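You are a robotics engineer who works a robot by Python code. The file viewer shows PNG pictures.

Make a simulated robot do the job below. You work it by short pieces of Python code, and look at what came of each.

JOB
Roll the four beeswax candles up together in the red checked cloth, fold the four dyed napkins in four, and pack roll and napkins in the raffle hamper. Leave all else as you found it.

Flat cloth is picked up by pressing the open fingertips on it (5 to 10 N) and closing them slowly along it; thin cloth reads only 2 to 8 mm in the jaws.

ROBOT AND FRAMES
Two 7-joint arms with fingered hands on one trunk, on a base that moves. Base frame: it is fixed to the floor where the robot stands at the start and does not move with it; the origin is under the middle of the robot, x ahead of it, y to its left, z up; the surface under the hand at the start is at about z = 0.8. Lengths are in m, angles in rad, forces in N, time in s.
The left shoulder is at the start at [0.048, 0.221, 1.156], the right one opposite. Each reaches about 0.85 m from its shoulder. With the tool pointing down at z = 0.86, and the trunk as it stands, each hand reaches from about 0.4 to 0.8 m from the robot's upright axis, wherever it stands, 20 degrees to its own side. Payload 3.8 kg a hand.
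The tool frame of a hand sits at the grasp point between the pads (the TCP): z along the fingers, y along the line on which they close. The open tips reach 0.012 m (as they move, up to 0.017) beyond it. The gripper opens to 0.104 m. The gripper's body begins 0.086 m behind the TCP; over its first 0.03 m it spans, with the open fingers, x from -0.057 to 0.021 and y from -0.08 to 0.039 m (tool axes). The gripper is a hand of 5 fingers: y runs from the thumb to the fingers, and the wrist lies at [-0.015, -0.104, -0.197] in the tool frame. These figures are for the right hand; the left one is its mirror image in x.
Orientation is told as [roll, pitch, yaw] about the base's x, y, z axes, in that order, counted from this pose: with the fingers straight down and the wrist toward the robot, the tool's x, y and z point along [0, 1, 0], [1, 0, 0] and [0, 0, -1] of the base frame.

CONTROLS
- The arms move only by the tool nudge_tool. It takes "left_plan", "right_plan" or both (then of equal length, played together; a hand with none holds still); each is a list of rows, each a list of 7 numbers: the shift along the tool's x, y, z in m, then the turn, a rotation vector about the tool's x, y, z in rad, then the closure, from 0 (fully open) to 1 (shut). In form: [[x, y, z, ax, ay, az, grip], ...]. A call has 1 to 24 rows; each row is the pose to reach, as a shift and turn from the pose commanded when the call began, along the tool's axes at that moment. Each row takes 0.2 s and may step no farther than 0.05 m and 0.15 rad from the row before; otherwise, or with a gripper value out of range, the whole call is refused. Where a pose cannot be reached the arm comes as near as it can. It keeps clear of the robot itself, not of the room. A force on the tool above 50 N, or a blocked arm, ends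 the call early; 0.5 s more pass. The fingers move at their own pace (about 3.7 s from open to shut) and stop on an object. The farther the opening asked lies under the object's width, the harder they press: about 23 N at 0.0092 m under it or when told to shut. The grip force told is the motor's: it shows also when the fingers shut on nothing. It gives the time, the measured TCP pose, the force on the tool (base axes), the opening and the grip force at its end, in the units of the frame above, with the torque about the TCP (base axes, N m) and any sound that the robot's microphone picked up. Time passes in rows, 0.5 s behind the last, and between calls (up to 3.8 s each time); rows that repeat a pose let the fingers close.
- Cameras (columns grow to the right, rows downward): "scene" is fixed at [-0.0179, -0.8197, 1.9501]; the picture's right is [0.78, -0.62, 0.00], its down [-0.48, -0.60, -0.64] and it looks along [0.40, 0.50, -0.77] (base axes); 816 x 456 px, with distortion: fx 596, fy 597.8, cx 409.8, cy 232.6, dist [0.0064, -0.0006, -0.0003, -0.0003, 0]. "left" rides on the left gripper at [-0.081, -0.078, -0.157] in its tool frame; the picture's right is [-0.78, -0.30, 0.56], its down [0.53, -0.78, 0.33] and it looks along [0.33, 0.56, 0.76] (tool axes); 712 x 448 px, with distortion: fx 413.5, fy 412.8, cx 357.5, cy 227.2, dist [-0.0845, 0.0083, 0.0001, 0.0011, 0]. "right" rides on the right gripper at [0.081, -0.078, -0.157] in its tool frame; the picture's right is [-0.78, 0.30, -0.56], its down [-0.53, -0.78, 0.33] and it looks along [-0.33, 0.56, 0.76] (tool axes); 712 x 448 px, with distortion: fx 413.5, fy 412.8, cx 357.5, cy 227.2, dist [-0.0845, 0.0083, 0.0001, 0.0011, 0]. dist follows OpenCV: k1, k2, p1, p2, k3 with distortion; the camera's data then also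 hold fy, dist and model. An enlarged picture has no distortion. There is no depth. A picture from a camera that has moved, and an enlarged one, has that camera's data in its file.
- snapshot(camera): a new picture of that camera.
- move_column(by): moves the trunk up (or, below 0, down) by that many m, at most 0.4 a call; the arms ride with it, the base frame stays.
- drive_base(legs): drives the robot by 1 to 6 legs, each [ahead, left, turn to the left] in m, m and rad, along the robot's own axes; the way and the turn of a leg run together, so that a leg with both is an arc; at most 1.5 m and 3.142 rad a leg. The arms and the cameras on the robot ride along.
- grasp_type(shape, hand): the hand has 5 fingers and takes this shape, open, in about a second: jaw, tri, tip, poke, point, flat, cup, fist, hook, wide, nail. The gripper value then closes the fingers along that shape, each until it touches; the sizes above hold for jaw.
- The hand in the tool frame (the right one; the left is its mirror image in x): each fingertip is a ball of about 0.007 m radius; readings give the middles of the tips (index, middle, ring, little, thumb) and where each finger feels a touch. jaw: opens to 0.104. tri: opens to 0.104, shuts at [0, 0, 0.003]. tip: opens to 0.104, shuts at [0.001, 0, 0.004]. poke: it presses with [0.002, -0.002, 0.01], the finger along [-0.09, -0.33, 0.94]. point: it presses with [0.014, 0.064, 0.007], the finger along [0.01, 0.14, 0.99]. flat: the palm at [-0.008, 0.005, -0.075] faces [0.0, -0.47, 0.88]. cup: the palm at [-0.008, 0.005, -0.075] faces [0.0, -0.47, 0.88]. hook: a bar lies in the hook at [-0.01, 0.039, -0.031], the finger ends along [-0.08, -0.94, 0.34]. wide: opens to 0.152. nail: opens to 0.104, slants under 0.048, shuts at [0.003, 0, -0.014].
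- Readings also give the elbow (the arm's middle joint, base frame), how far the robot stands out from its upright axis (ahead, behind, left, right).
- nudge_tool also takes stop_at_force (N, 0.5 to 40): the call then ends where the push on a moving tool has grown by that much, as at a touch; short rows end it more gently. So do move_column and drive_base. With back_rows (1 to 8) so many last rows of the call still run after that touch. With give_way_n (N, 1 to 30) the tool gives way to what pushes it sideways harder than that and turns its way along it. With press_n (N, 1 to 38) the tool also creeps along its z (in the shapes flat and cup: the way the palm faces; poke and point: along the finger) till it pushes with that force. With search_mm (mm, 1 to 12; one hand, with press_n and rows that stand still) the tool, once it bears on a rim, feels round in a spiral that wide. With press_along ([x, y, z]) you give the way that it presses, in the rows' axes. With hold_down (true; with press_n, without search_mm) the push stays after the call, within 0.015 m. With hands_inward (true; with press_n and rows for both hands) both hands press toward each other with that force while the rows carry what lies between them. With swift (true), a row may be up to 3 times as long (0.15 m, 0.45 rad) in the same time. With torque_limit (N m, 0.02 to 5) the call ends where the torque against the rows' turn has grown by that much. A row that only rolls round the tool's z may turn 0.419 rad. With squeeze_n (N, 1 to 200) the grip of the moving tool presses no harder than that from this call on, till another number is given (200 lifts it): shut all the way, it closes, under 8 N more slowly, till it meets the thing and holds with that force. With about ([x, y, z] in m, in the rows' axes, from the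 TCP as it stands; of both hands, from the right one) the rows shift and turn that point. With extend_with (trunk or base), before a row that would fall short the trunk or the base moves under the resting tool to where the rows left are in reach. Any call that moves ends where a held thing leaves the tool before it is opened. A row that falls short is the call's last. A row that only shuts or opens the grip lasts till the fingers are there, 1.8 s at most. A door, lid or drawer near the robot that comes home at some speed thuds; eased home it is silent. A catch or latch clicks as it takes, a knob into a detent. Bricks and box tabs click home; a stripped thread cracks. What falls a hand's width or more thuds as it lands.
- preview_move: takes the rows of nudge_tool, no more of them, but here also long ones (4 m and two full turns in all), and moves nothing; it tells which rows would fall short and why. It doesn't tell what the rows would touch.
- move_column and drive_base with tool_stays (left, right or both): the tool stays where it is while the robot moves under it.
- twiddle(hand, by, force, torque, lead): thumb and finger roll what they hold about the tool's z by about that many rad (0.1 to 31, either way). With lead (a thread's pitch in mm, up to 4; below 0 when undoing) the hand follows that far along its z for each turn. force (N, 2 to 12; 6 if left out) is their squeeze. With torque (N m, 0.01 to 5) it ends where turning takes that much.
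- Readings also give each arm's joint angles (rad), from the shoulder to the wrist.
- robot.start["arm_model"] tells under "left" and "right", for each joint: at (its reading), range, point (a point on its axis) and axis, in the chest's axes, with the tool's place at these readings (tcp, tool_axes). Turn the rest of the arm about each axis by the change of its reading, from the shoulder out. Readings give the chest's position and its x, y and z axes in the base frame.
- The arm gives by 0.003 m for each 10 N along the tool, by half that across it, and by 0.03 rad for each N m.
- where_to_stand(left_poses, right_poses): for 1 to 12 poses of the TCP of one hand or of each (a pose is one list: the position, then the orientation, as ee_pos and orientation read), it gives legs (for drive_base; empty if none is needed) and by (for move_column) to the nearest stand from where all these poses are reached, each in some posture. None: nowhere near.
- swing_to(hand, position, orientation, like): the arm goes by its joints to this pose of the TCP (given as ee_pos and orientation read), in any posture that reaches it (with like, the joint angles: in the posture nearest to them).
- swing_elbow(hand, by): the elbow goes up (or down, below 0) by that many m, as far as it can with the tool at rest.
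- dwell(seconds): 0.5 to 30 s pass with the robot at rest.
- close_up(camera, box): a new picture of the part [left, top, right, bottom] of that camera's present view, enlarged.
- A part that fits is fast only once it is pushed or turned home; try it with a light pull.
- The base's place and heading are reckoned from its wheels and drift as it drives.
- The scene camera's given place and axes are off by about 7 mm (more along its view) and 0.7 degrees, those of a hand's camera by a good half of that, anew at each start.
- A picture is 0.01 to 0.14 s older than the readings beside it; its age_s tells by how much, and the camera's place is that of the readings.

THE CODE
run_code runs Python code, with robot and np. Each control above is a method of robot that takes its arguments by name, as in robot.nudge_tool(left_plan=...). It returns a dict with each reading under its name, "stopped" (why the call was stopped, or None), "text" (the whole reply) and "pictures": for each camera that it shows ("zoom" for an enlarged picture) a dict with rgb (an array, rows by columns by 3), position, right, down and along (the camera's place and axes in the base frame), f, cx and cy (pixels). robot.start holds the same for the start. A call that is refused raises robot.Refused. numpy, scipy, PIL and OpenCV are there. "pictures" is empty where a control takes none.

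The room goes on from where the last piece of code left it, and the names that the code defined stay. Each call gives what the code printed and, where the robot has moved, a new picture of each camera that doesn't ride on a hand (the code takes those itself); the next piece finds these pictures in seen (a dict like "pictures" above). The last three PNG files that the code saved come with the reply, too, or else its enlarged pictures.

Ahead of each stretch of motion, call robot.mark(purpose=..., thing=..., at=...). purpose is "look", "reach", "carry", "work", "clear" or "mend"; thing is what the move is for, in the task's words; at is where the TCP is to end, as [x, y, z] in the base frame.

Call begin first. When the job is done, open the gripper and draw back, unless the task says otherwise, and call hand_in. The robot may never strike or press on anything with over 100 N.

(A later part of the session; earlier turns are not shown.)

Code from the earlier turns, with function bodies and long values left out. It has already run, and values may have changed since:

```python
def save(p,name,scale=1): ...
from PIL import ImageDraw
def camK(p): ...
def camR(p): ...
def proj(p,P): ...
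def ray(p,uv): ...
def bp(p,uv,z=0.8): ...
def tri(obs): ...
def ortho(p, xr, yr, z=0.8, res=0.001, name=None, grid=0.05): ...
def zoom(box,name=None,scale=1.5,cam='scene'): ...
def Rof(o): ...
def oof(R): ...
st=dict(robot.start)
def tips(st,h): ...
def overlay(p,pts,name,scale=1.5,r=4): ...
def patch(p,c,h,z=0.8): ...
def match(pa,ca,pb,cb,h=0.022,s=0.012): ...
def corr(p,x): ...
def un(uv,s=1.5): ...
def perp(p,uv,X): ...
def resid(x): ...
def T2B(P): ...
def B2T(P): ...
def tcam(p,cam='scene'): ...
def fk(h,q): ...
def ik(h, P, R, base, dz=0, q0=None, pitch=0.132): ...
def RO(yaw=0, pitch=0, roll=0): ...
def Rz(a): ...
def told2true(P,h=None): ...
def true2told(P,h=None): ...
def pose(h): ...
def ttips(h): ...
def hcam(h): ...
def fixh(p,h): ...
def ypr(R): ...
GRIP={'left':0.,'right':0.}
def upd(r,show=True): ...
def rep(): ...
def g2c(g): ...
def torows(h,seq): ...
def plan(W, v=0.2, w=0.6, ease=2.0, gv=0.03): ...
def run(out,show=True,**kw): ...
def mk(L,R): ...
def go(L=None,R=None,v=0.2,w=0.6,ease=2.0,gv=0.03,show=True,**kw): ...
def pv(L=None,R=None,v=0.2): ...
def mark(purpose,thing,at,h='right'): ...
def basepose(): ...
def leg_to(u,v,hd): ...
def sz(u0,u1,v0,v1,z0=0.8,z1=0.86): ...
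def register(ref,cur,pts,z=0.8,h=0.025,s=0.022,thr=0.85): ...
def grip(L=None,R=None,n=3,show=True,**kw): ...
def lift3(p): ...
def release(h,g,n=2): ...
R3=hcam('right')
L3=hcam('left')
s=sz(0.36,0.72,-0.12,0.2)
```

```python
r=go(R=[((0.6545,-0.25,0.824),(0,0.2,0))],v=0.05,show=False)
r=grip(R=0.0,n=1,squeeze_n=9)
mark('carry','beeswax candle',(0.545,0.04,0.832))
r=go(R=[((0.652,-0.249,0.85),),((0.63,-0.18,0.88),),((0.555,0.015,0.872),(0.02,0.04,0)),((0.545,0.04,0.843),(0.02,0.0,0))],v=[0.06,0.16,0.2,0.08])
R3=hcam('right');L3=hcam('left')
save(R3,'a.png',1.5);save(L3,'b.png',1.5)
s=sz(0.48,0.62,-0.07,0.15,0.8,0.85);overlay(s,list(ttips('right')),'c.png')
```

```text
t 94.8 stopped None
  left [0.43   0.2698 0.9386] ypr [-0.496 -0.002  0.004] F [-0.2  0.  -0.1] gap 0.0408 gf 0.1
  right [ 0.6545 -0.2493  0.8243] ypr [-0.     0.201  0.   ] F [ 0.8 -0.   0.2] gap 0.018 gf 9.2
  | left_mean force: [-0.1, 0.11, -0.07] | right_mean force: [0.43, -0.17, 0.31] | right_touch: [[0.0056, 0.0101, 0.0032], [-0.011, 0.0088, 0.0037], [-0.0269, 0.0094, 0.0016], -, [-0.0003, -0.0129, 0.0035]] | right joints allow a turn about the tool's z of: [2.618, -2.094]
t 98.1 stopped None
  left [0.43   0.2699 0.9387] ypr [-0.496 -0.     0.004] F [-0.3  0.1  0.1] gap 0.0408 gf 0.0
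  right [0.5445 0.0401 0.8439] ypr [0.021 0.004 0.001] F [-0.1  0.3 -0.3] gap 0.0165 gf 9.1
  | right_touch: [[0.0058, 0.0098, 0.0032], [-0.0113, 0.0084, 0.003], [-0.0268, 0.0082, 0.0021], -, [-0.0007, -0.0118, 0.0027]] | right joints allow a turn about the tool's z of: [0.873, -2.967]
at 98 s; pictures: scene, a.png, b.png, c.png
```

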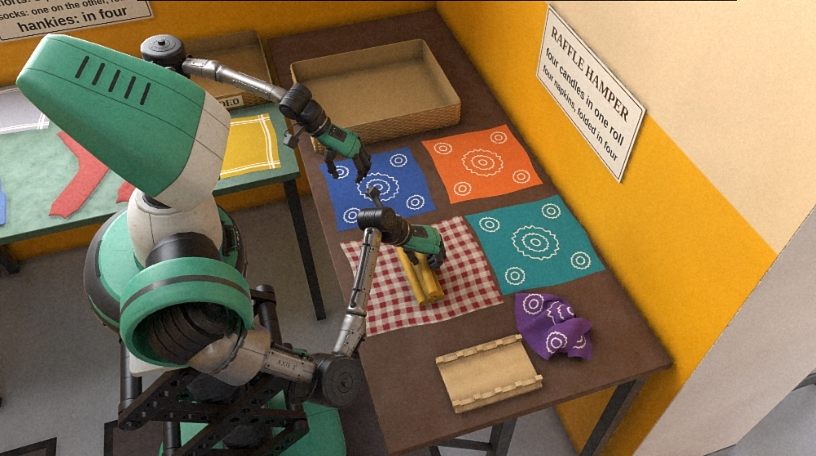

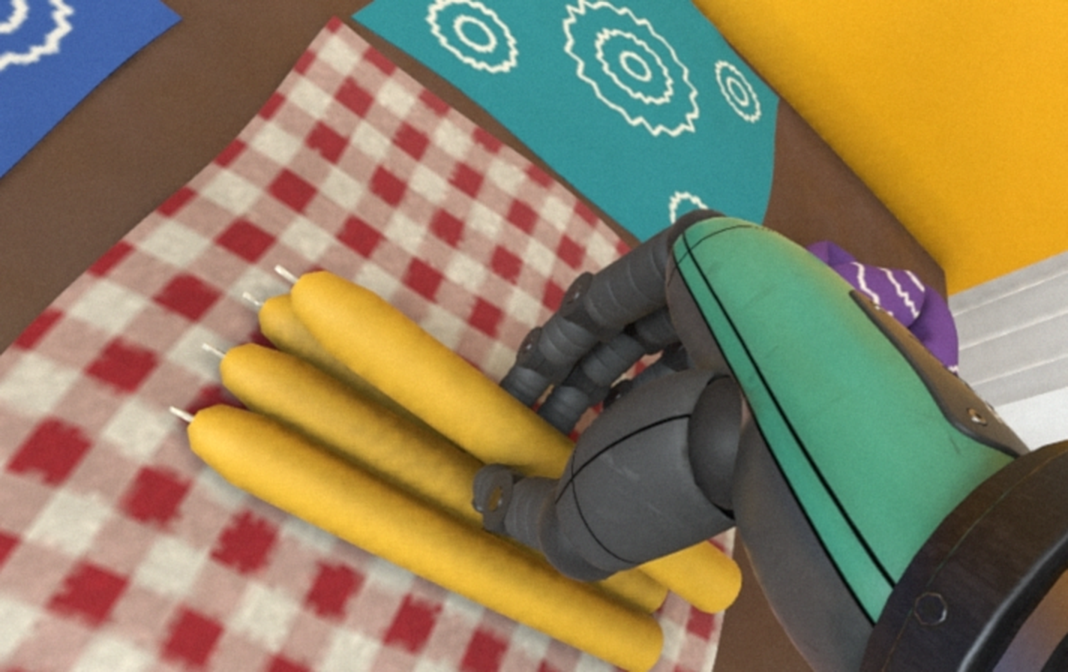

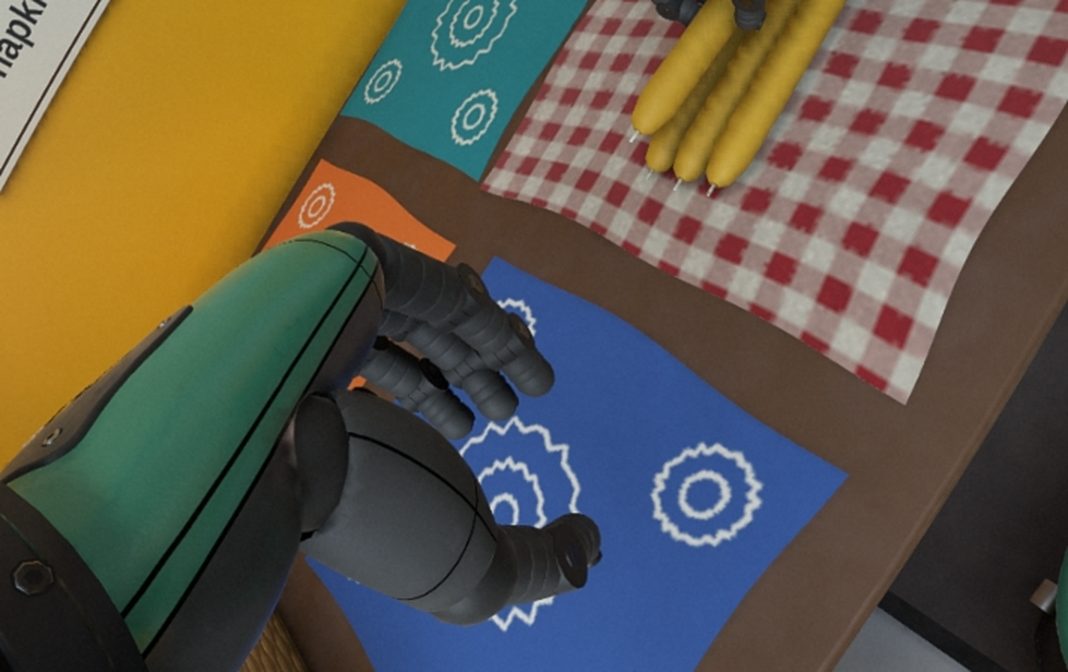

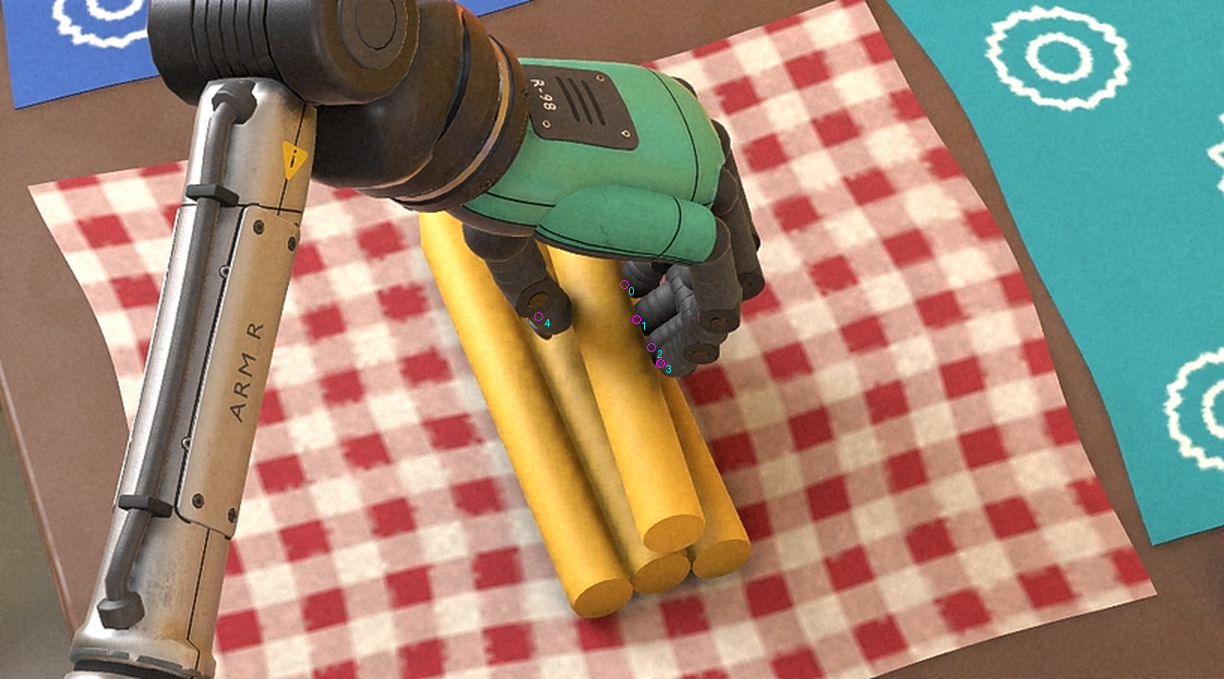

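```python
e4=bp(s,un((674,533)),0.842);e1=bp(s,un((721,559)),0.811);e3=bp(s,un((661,574)),0.811);print(e4,(e1+e3)/2)
w4=tri([(L3,un((629,142))),(R3,un((276,267)))])[0];w1=tri([(L3,un((647,180))),(R3,un((244,294)))])[0];w3=tri([(L3,un((674,192))),(R3,un((203,345)))])[0];print(w4,w1,w3)
dr=(e1+e3)[0]/2-e4[0];dl=(w1+w3)[0]/2-w4[0];print(dr,dl)
p,R=pose('right');yw=ypr(R)[0]+(dr-dl)/0.185
r=go(R=[((p[0]+(dr+dl)/2,0.04,0.8328),(yw,0.0,0))],v=0.02)
mark('clear','beeswax candle',(0.545,0.04,0.86))
release('right',0.028,1)
rep()
L3=hcam('left');save(L3,'b.png',1.5)
s=sz(0.48,0.62,-0.07,0.15,0.8,0.85);overlay(s,list(ttips('right')),'c.png')
```

```text
[ 0.5418 -0.0584  0.842 ] [ 0.5502 -0.053   0.811 ]
[0.5474 0.1285 0.8522] [0.551  0.1334 0.8195] [0.5313 0.1341 0.8177]
0.008431968635076559 -0.006305537333323286
t 99.2 stopped None
  left [0.43   0.2699 0.9386] ypr [-0.496 -0.     0.004] F [-0.2  0.   0.1] gap 0.0408 gf 0.1
  right [0.5457 0.0397 0.833 ] ypr [ 0.105 -0.005  0.004] F [ 0.4  0.1 -0.3] gap 0.0177 gf 9.0
  | right_touch: [[0.0067, 0.0098, 0.003], [-0.0108, 0.0089, 0.0023], [-0.0268, 0.0078, 0.0019], -, [-0.0002, -0.0115, 0.0029]] | right joints allow a turn about the tool's z of: [1.047, -2.793]
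t 100.5 stopped None
  left [0.43   0.2699 0.9386] ypr [-0.496 -0.     0.004] F [-0.2  0.2  0.2] gap 0.0408 gf 0.0
  right [0.5457 0.0396 0.8328] ypr [ 0.105 -0.005  0.004] F [ 0.   0.  -0.1] gap 0.028 gf 0.0
  | left_mean force: [-0.17, 0.14, 0.13] | right_mean force: [0.19, 0.08, -0.16] | right joints allow a turn about the tool's z of: [1.047, -2.793]
at 100 s; pictures: scene, b.png, c.png
```

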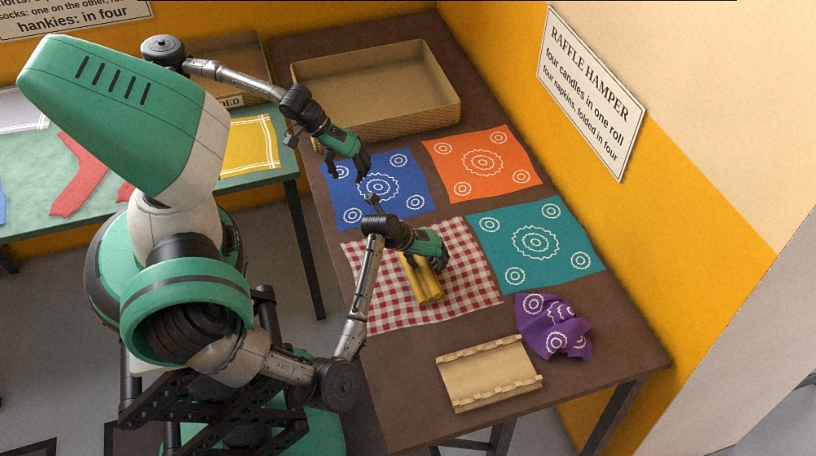

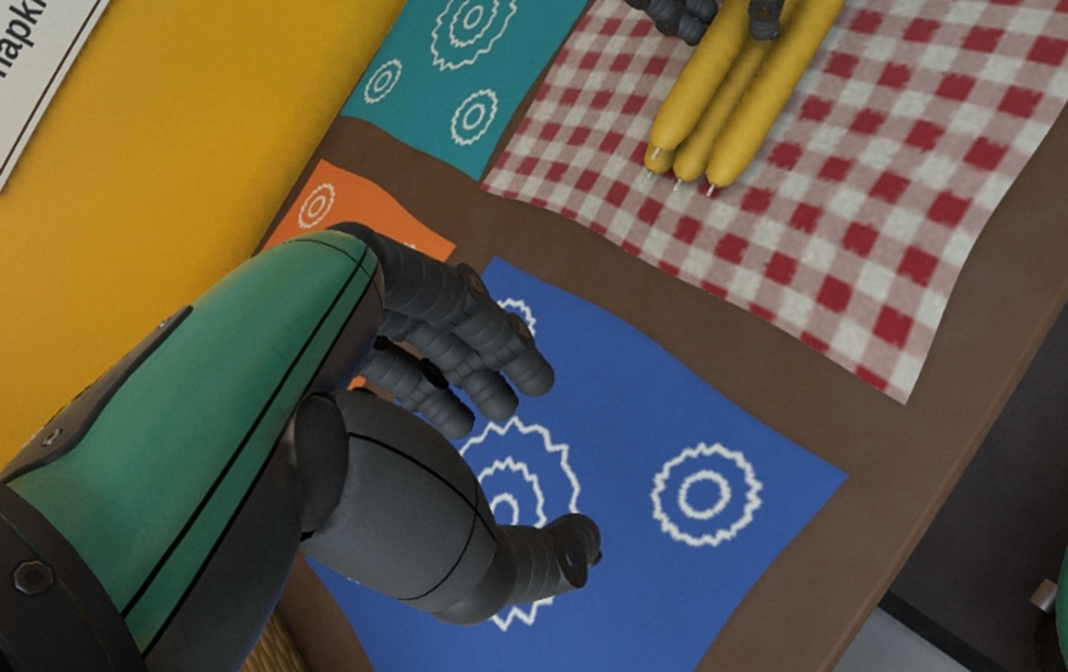

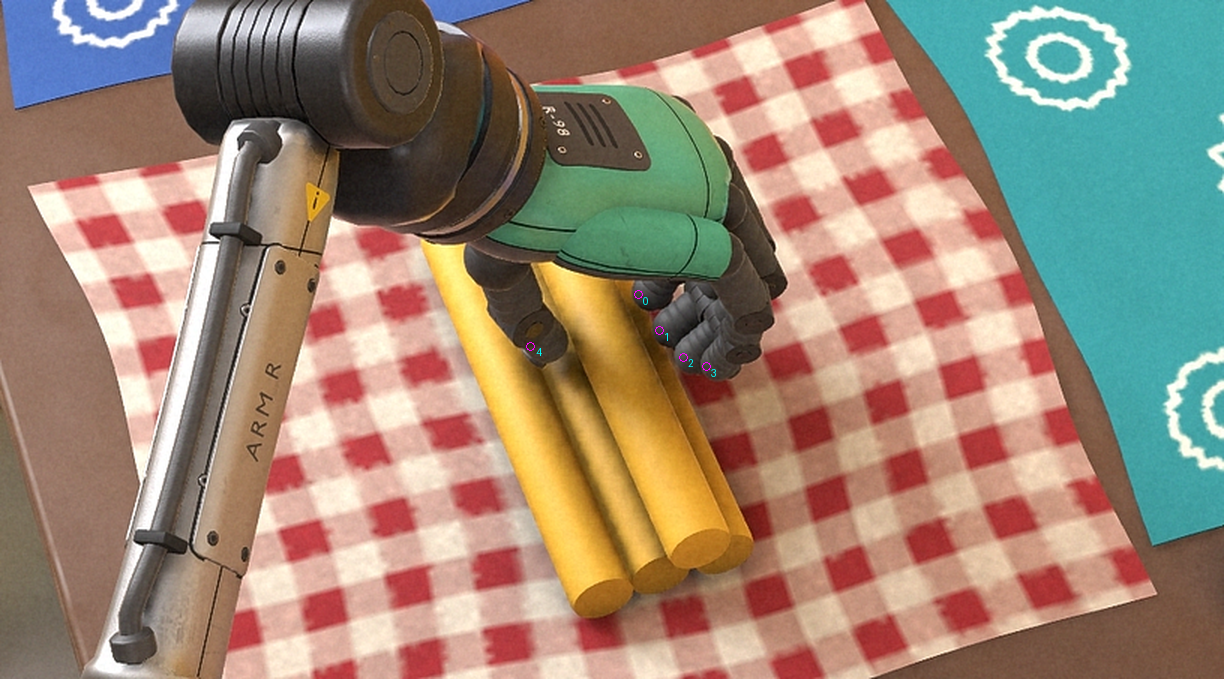

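```python
print(st['left_joint angles'],st['right_joint angles'],st['chest position'],st['chest axes'])
Lw=[((0.43,0.25,0.92),(-0.4,0,0),0.034),((0.415,0.18,0.88),(-0.2,0,0),0.032),((0.411,0.158,0.84),(-0.12,0,0),0.032),((0.411,0.158,0.812),(-0.12,0,0),0.032)]
Rw=[((0.545,0.035,0.865),(0.1,0,0),0.03),((0.43,-0.06,0.88),(0.12,0,0),0.032),((0.408,-0.072,0.84),(0.12,0,0),0.032),((0.408,-0.072,0.812),(0.12,0,0),0.032)]
pv(Lw,Rw)
b=basepose()
for h,P,y in(('left',(0.411,0.158,0.812),-0.12),('right',(0.408,-0.072,0.812),0.12)):
    print(ik(h,P,RO(y),b),ik(h,P,RO(y),b,q0=np.array(st[h+'_joint angles'])),sep='\n')
```

```text
[1.517, 1.686, -1.482, 2.423, -1.827, 0.873, -2.812] [0.74, 0.236, -0.916, 1.777, 0.161, -1.517, 0.843] [0.0529, 0.0024, 1.1653] [[0.9282, -0.3479, -0.1319], [0.3509, 0.9364, -0.0001], [0.1235, -0.0462, 0.9913]]
9 rows; left hand would fall short: row 5, 6, 7 (row 5: joint 4 at its end (1 is at the shoulder); short by 0.019 m and 0.035 rad; another posture of the arm reaches the last pose; with extend_with the robot looks for a place from which the rows are in reach)
left fingertips at the last pose, as now bent (base frame): [[0.465, -0.01, 0.809], [0.473, 0.005, 0.809], [0.481, 0.019, 0.813], [0.49, 0.032, 0.825], [0.419, 0.021, 0.81]]
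right fingertips at the last pose, as now bent (base frame): [[0.38, -0.208, 0.805], [0.376, -0.224, 0.805], [0.374, -0.24, 0.809], [0.372, -0.255, 0.821], [0.337, -0.204, 0.806]]
(array([ 0.6062,  1.0832, -1.0592,  2.4431, -2.8323,  1.3193, -1.96  ]), np.float64(2.2629268975067993e-06), np.float64(2.6827551811842072e-05), array([0.178 , 0.4872, 1.0203]))
(array([ 1.1324,  1.1433, -1.5877,  2.4432, -2.7811,  1.2479, -1.7468]), np.float64(1.2933365976610498e-06), np.float64(1.2822156607064383e-05), array([0.2166, 0.4944, 1.0753]))
(array([ 0.2155,  0.6323, -0.7161,  2.3937,  0.0784, -1.5149,  0.8112]), np.float64(2.373652004734414e-06), np.float64(1.1962085922843806e-05), array([ 0.1264, -0.3574,  0.9113]))
(array([ 0.3679,  0.7497, -0.857 ,  2.3937,  0.1498, -1.4976,  0.9616]), np.float64(7.69733325350014e-07), np.float64(3.992978148056701e-06), array([ 0.1556, -0.3834,  0.9376]))
at 100 s; pictures: scene
```

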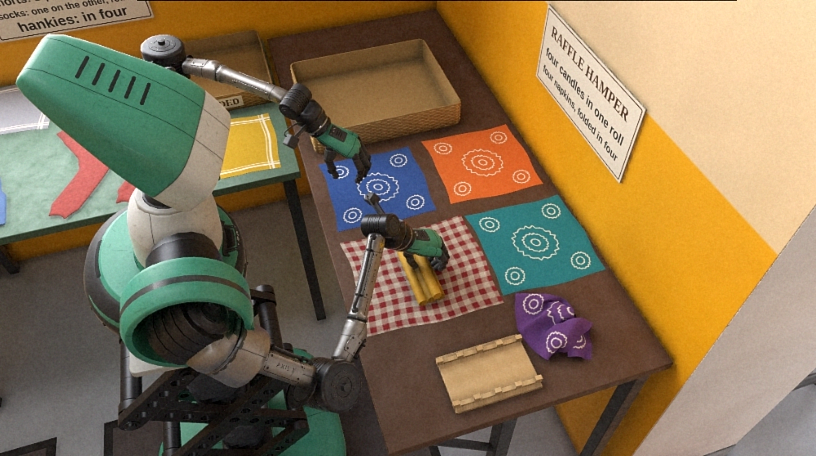

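```python
mark('clear','beeswax candle',(0.545,0.04,0.883))
upd(robot.move_column(by=0.05))
print(st['chest position'],st['chest axes'],st['left_joint angles'])
Lw=[((0.42,0.20,0.92),(-0.28,0,0),0.034),((0.411,0.158,0.84),(-0.12,0,0),0.032),((0.411,0.158,0.812),(-0.12,0,0),0.032)]
Rw=[((0.45,-0.04,0.875),(0.12,0,0),0.032),((0.408,-0.072,0.84),(0.12,0,0),0.032),((0.408,-0.072,0.812),(0.12,0,0),0.032)]
pv(Lw,Rw)
s=sz(0.36,0.72,-0.12,0.2);ortho(s,(0.36,0.72),(-0.12,0.2),z=0.801,res=0.0005,name='c.png',grid=0.02)
```

```text
t 101.7 stopped None
  left [0.4303 0.2699 0.9879] ypr [-0.497 -0.     0.005] F [-0.   0.1  0. ] gap 0.0408 gf 0.0
  right [0.5459 0.0392 0.8818] ypr [ 0.107 -0.009  0.005] F [-0.1  0.3 -0.2] gap 0.0283 gf 0.1
[0.0394, 0.0076, 1.2159] [[0.9333, -0.3498, -0.0814], [0.351, 0.9364, -0.0002], [0.0763, -0.0284, 0.9967]] [0.848, 1.656, -0.885, 2.374, -1.822, 0.827, -2.798]
8 rows; every row is in reach
left fingertips at the last pose, as now bent (base frame): [[0.465, -0.01, 0.809], [0.473, 0.005, 0.809], [0.481, 0.019, 0.813], [0.489, 0.032, 0.825], [0.419, 0.02, 0.81]]
right fingertips at the last pose, as now bent (base frame): [[0.38, -0.207, 0.806], [0.376, -0.224, 0.806], [0.374, -0.24, 0.81], [0.372, -0.255, 0.822], [0.337, -0.203, 0.807]]
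at 102 s; pictures: scene, c.png
```

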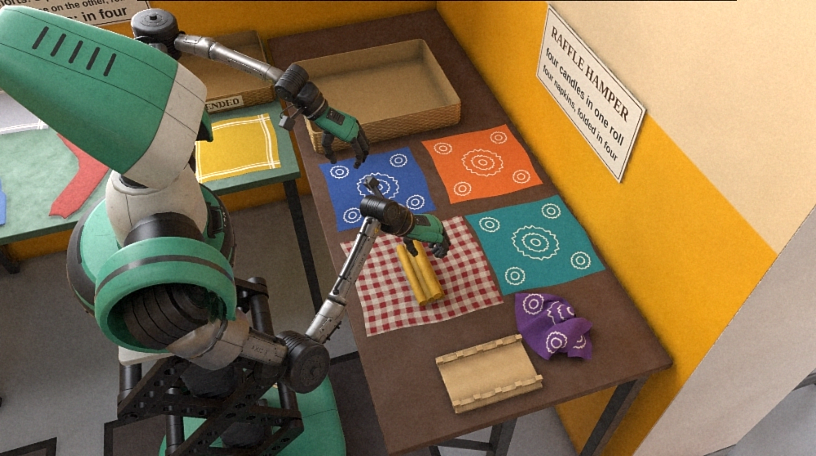

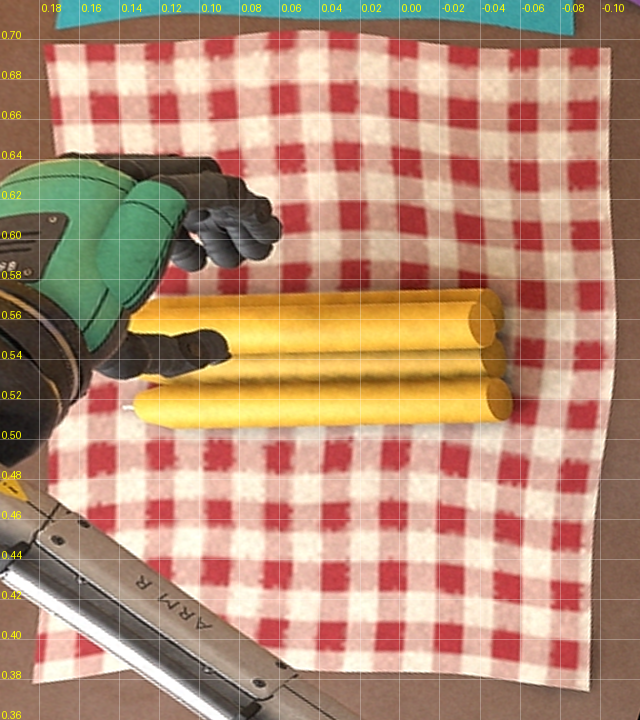

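```python
mark('reach','red checked cloth',(0.407,-0.07,0.812))
Lw=[((0.42,0.20,0.92),(-0.28,0,0),0.034),((0.414,0.157,0.85),(-0.12,0,0),0.032),((0.414,0.157,0.828),(-0.12,0,0),0.032)]
Rw=[((0.45,-0.04,0.875),(0.12,0,0),0.032),((0.407,-0.07,0.845),(0.12,0,0),0.032),((0.407,-0.07,0.828),(0.12,0,0),0.032)]
go(Lw,Rw,v=[0.18,0.15,0.08])
def look(h,name,z=0.801,scale=1.5):
    p=hcam(h);t=ttips(h);g=t.copy();g[:,2]=z
    overlay(p,list(g),name,scale);return p
L3=look('left','a.png');R3=look('right','b.png')
print(ttips('left'),ttips('right'),st['left_joint angles'])
```

```text
t 104.1 stopped None
  left [0.4129 0.1571 0.8291] ypr [-0.118 -0.006 -0.002] F [-0.2  0.2  0.2] gap 0.0328 gf 0.1
  right [ 0.406  -0.0692  0.8288] ypr [0.114 0.005 0.   ] F [-0.2  0.2 -0.2] gap 0.0328 gf 0.0
  | left joints allow a turn about the tool's z of: [0.698, -5.411] | right joints allow a turn about the tool's z of: [1.222, -4.189]
[[0.4353 0.1484 0.825 ]
 [0.4371 0.1648 0.825 ]
 [0.4394 0.1812 0.8296]
 [0.4443 0.1971 0.841 ]
 [0.3884 0.1601 0.8258]] [[ 0.4283 -0.0606  0.8249]
 [ 0.4303 -0.0777  0.8254]
 [ 0.4314 -0.0939  0.8289]
 [ 0.4377 -0.1088  0.8403]
 [ 0.3821 -0.0719  0.8258]] [0.742, 1.07, -1.309, 2.304, -2.862, 1.197, -1.874]
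at 104 s; pictures: scene, a.png, b.png
```

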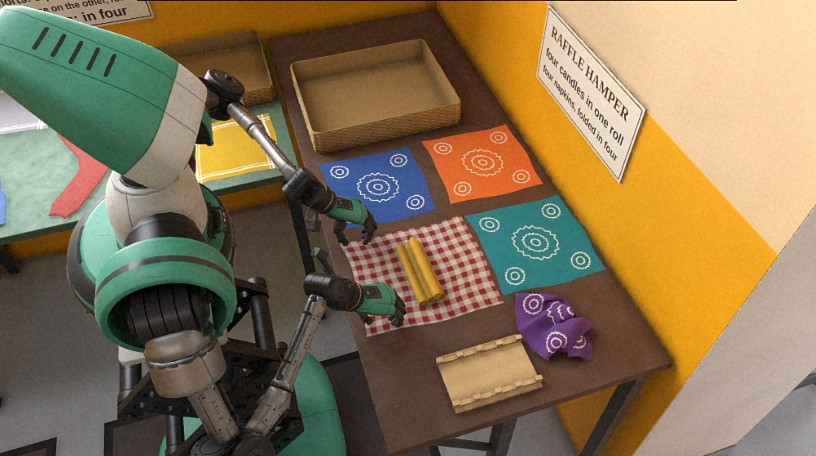

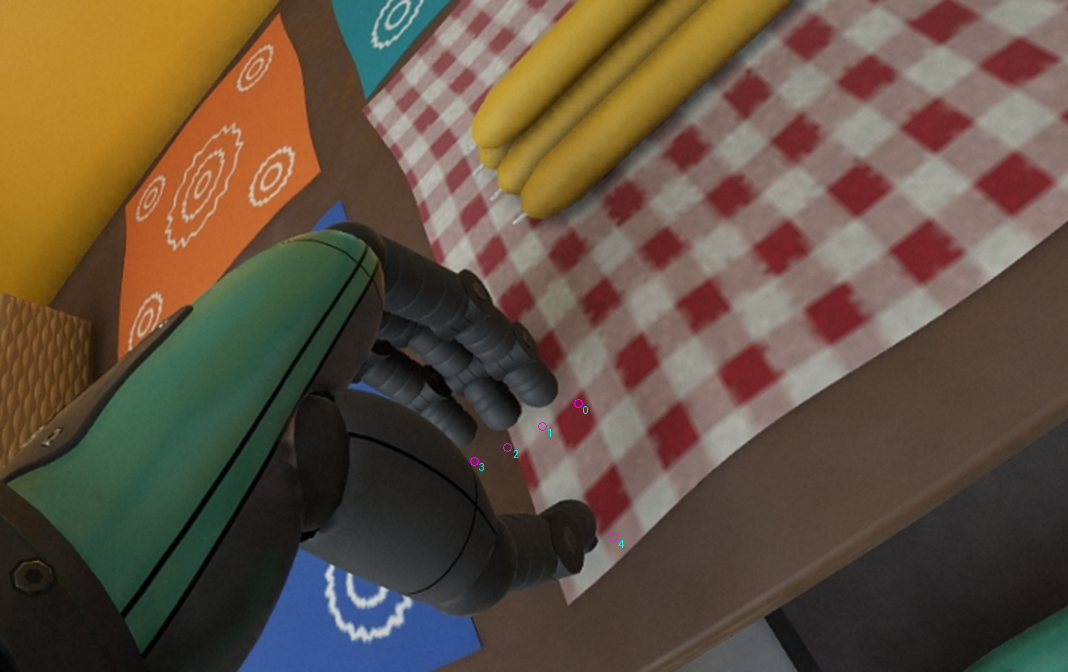

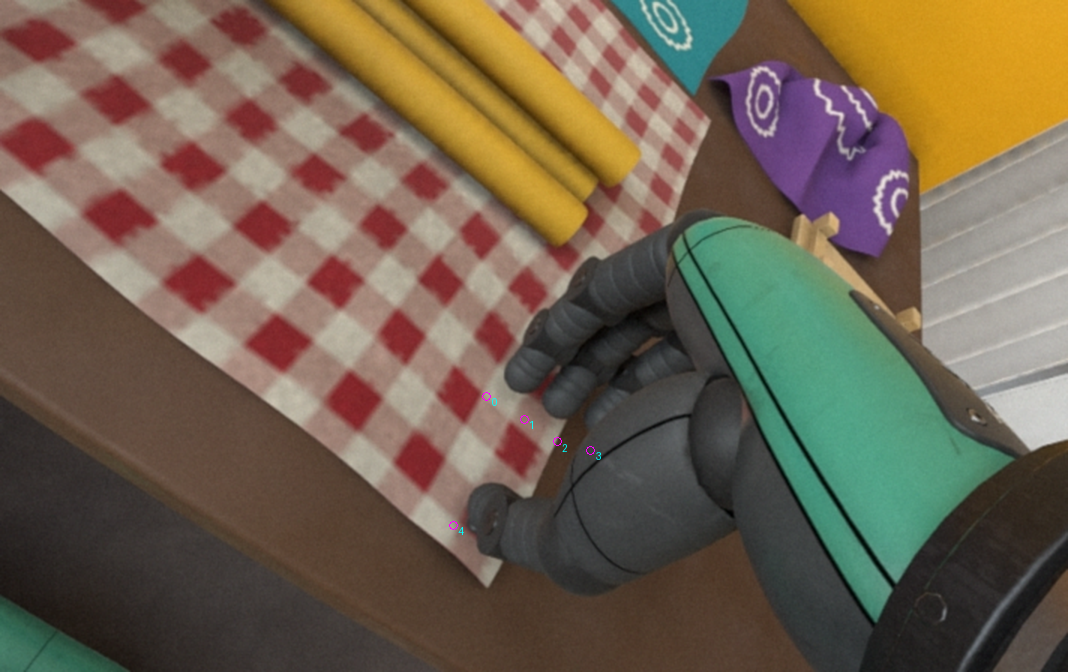

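```python
def pinch(hs,shift=0.0,F=6,nwait=4,nclose=8,nend=3,squeeze=200,show=True):
    # shift: travel along the tool's y while closing (+: the fingers stay, -: the thumb stays)
    a={}
    for h in hs:
        c0=GRIP[h];sh=shift[h] if isinstance(shift,dict) else shift
        a[h+'_plan']=[[0,0,0,0,0,0,c0]]*nwait+[[0,sh*k/nclose,0,0,0,0,c0+(1-c0)*k/nclose] for k in range(1,nclose+1)]+[[0,sh,0,0,0,0,1.]]*nend
        GRIP[h]=1.
    return upd(robot.nudge_tool(**a,press_n=F,squeeze_n=squeeze),show)
go([((0.416,0.156,0.819),(-0.12,0,0))],[((0.409,-0.069,0.816),(0.12,0,0))],v=0.04,show=False)
mark('work','red checked cloth',(0.423,-0.067,0.812))
r=pinch(('left','right'),shift=0.014)
def hz(h,name,scale=1.5):
    box=[230,170,480,410] if h=='right' else [232,170,482,410]
    z=fixh(zoom(box,cam=h),h);save(z,name,scale);return z
hz('left','a.png');hz('right','b.png')
s=sz(0.36,0.62,-0.12,0.2,0.8,0.85);save(s,'c.png',1.5)
```

```text
t 108.6 stopped None
  left [0.4298 0.1539 0.8144] ypr [-0.12   0.007  0.003] F [-0.6  2.   6.1] gap 0.0 gf 23.2
  right [ 0.4224 -0.0669  0.8112] ypr [ 0.124 -0.    -0.002] F [-0.6  0.3  7. ] gap 0.0053 gf 22.8
  | left_mean force: [-1.04, 0.18, 6.36] | right_mean force: [-1.28, 0.18, 7.04] | left joints allow a turn about the tool's z of: [0.873, -5.411] | right joints allow a turn about the tool's z of: [1.396, -4.189]
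at 109 s; pictures: scene, a.png, b.png, c.png
```

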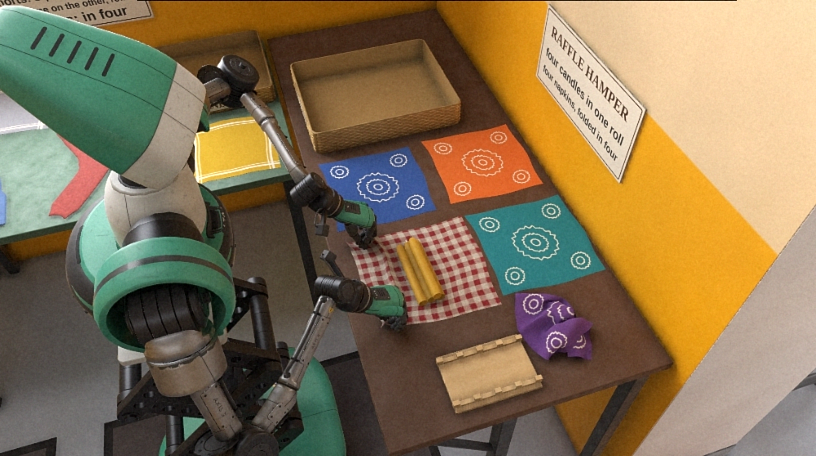

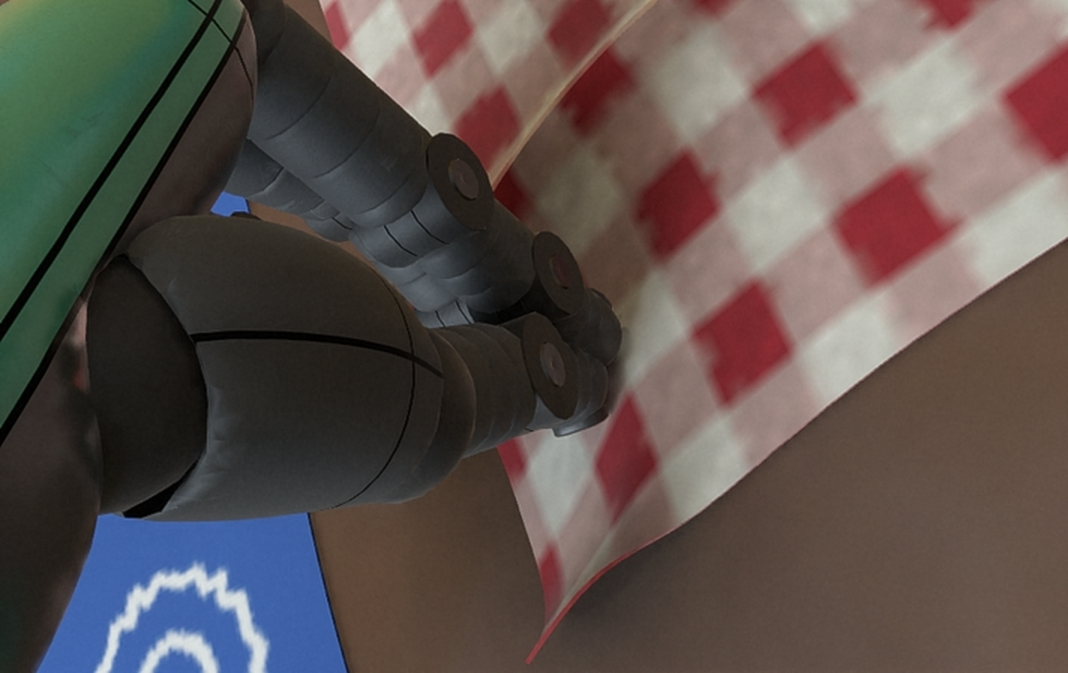

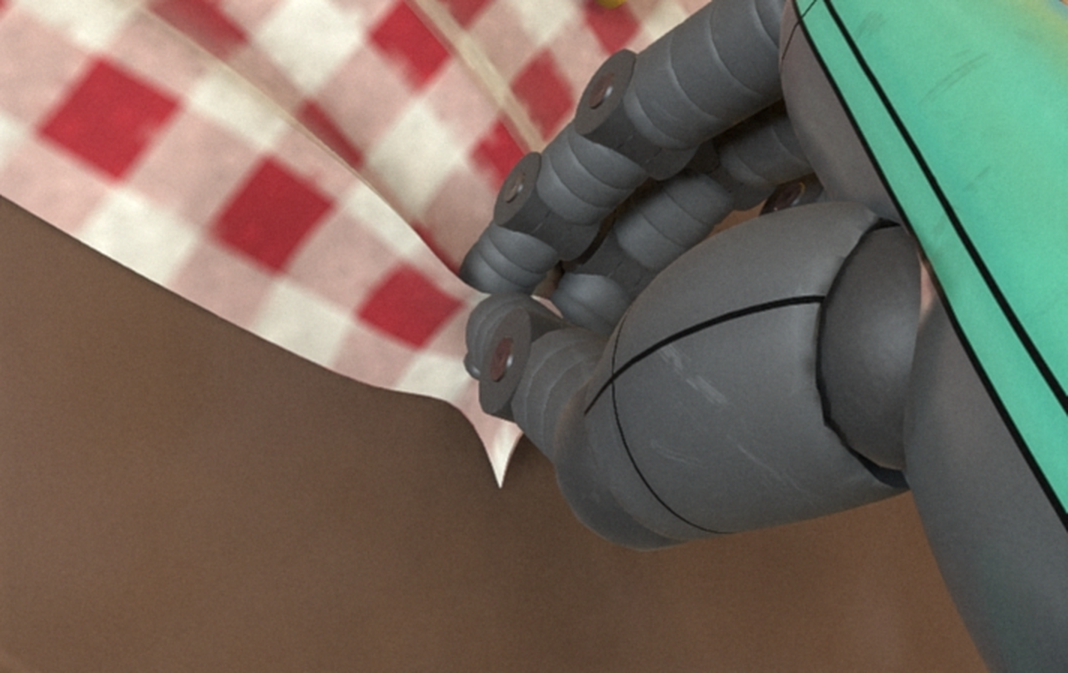

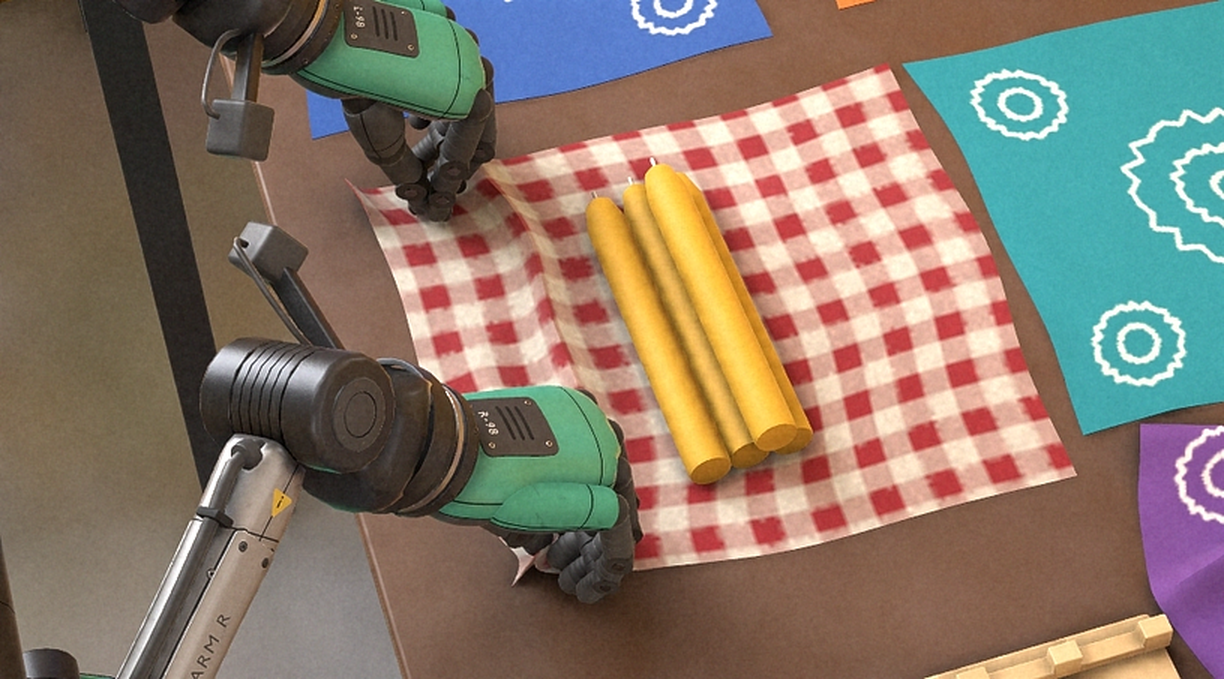

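```python
L3=hcam('left');R3=hcam('right')
def omark(p,xr,yr,pts,name,z=0.801,res=0.0004,grid=0.01):
    I=ortho(p,xr,yr,z=z,res=res,grid=grid);d=ImageDraw.Draw(I)
    for q in pts:
        c=((yr[1]-q[1])/res,(xr[1]-q[0])/res);d.ellipse([c[0]-4,c[1]-4,c[0]+4,c[1]+4],outline=(0,255,0))
    I.save(name)
omark(L3,(0.34,0.56),(0.0,0.24),ttips('left'),'a.png',res=0.0003,grid=0.02);omark(R3,(0.34,0.56),(-0.14,0.1),ttips('right'),'b.png',res=0.0003,grid=0.02)
print(st['left_fingertips'],st['right_fingertips'],st['left_torque'],st['right_torque'])
```

```text
[[-0.0076, 0.0026, 0.0037], [0.0084, 0.0002, 0.0047], [0.0266, 0.0006, 0.0001], [0.0426, 0.002, -0.0118], [-0.0014, -0.0029, 0.004]] [[0.0061, 0.0098, 0.0032], [-0.0104, 0.0058, 0.0019], [-0.0266, 0.0055, -0.0005], [-0.0429, 0.007, -0.0116], [-0.0001, -0.0013, -0.0013]] [0.02, 0.05, -0.04] [-0.01, -0.07, 0.01]
at 109 s; pictures: a.png, b.png
```

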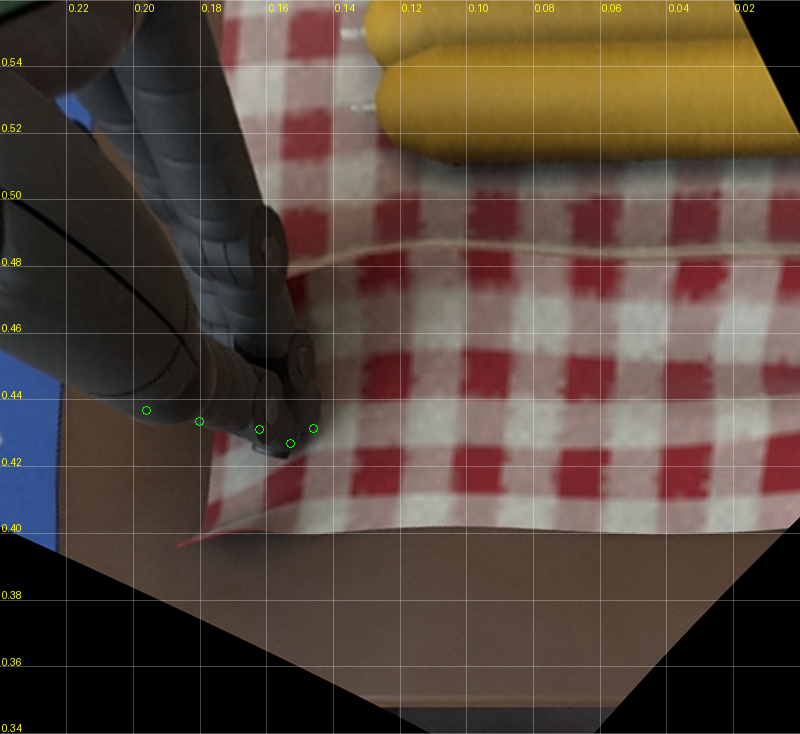

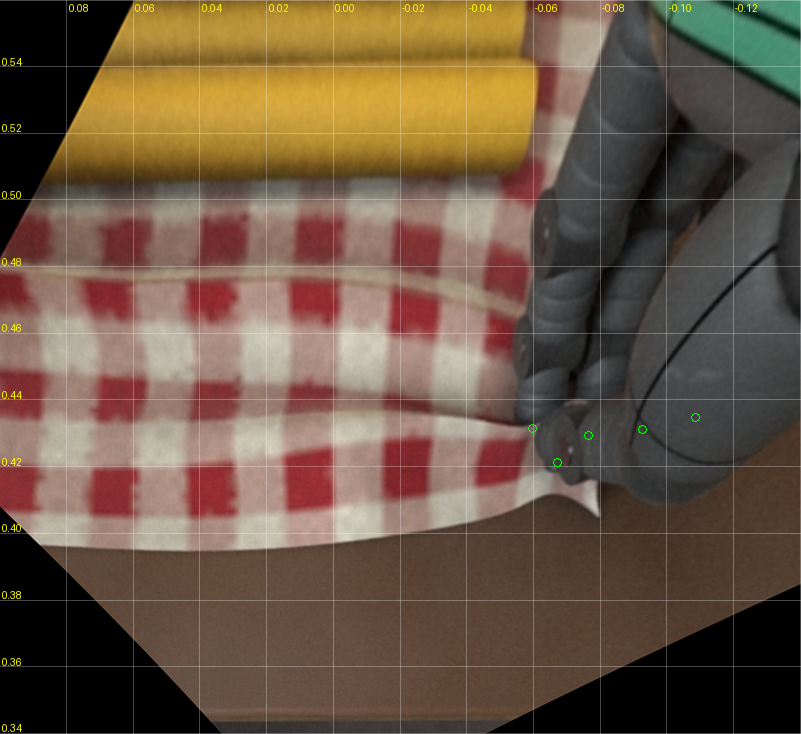

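```python
mark('mend','red checked cloth',(0.43,0.155,0.815),'left')
go(L=[((0.43,0.154,0.826),(-0.12,-0.02,0),0.006),((0.43,0.154,0.826),(-0.12,-0.03,0),0.036)],v=0.04,gv=0.026)
L3=hcam('left');omark(L3,(0.34,0.56),(0.0,0.24),ttips('left'),'a.png',res=0.0003,grid=0.02)
hz('left','b.png');print(st['left_fingertips'],st['left_torque'],st['left_ft_force'])
```

```text
t 111.6 stopped None
  left [0.4301 0.1541 0.8238] ypr [-0.12  -0.03   0.002] F [-0.2  0.   0. ] gap 0.0348 gf 0.0
  right [ 0.4227 -0.0671  0.8115] ypr [ 0.124 -0.    -0.002] F [-1.4 -0.2  7.9] gap 0.0043 gf 23.0
  | left joints allow a turn about the tool's z of: [0.873, -5.411]
[[-0.006, 0.0246, 0.0038], [0.0109, 0.025, 0.0033], [0.0275, 0.0251, -0.0001], [0.0428, 0.028, -0.0121], [0.0003, -0.0252, 0.0027]] [-0.01, -0.03, 0.0] [-0.2, 0.1, 0.0]
at 112 s; pictures: scene, a.png, b.png
```

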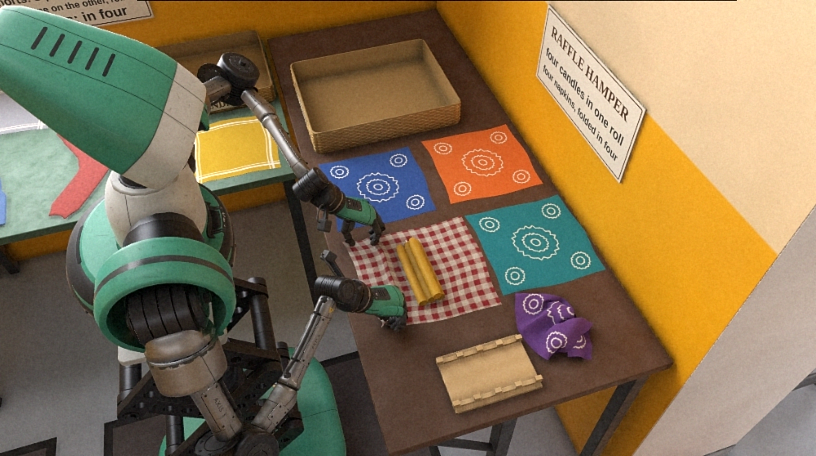

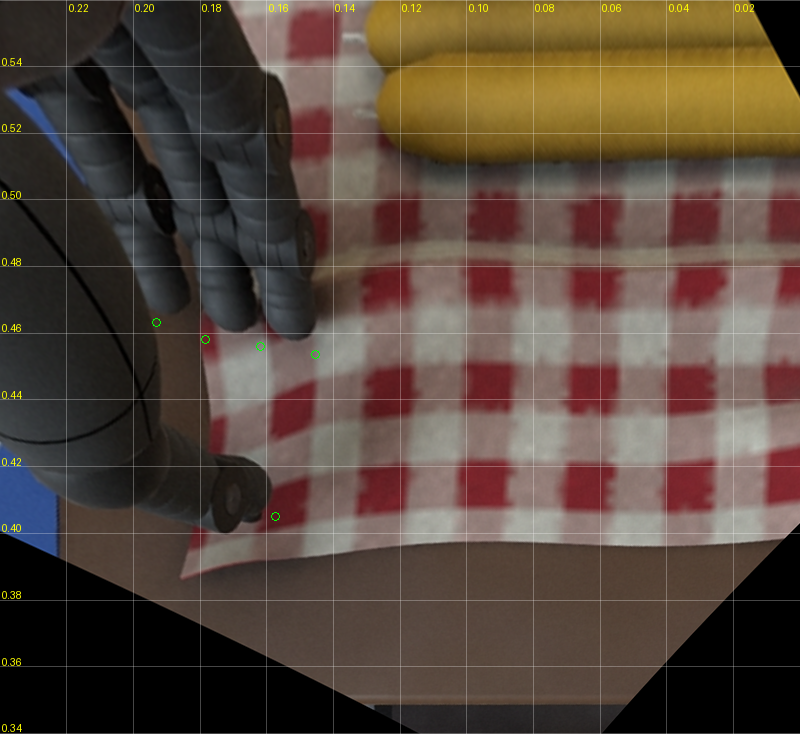

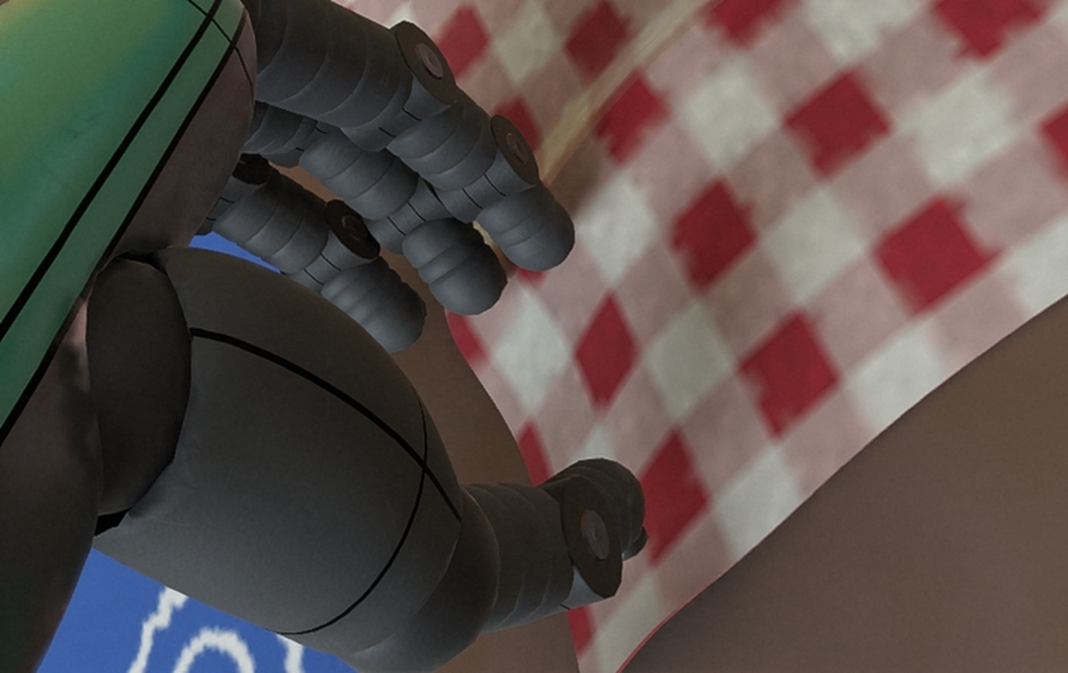

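```python
def cop(h,F0=None,T0=None):
    p,R=pose(h);F=R.T@B2T(np.array(st[h+'_ft_force'])-(0 if F0 is None else np.array(F0)));T=R.T@B2T(np.array(st[h+'_torque'])-(0 if T0 is None else np.array(T0)))
    z=0.011
    return 'F',np.round(F,1),'cop x,y',round((z*F[0]-T[1])/F[2],4),round((T[0]+z*F[1])/F[2],4)
F0,T0=st['left_ft_force'],st['left_torque']
go(L=[((0.4285,0.154,0.8175),(-0.12,-0.03,0))],v=0.03,show=False)
grip(L=0.036,n=4,press_n=8)
print(cop('left',F0,T0),st['left_fingertips'])
hz('left','b.png')
```

```text
t 114.2 stopped None
  left [0.4305 0.1535 0.8148] ypr [-0.12  -0.019 -0.009] F [-0.3  1.7  9.4] gap 0.0348 gf 0.1
  right [ 0.4226 -0.067   0.8115] ypr [ 0.124 -0.    -0.002] F [-0.6 -0.2  7.5] gap 0.0043 gf 23.2
  | left_mean force: [0.23, 0.89, 6.0] | right_mean force: [-0.82, 0.12, 7.64] | left joints allow a turn about the tool's z of: [0.873, -5.411]
('F', array([ 1.6, -0.5, -9.4]), 'cop x,y', np.float64(-0.0076), np.float64(0.024)) [[-0.0058, 0.0242, 0.0042], [0.0108, 0.024, 0.0041], [0.0275, 0.0251, -0.0001], [0.0428, 0.028, -0.0121], [-0.0004, -0.0258, 0.0034]]
at 114 s; pictures: scene, b.png
```

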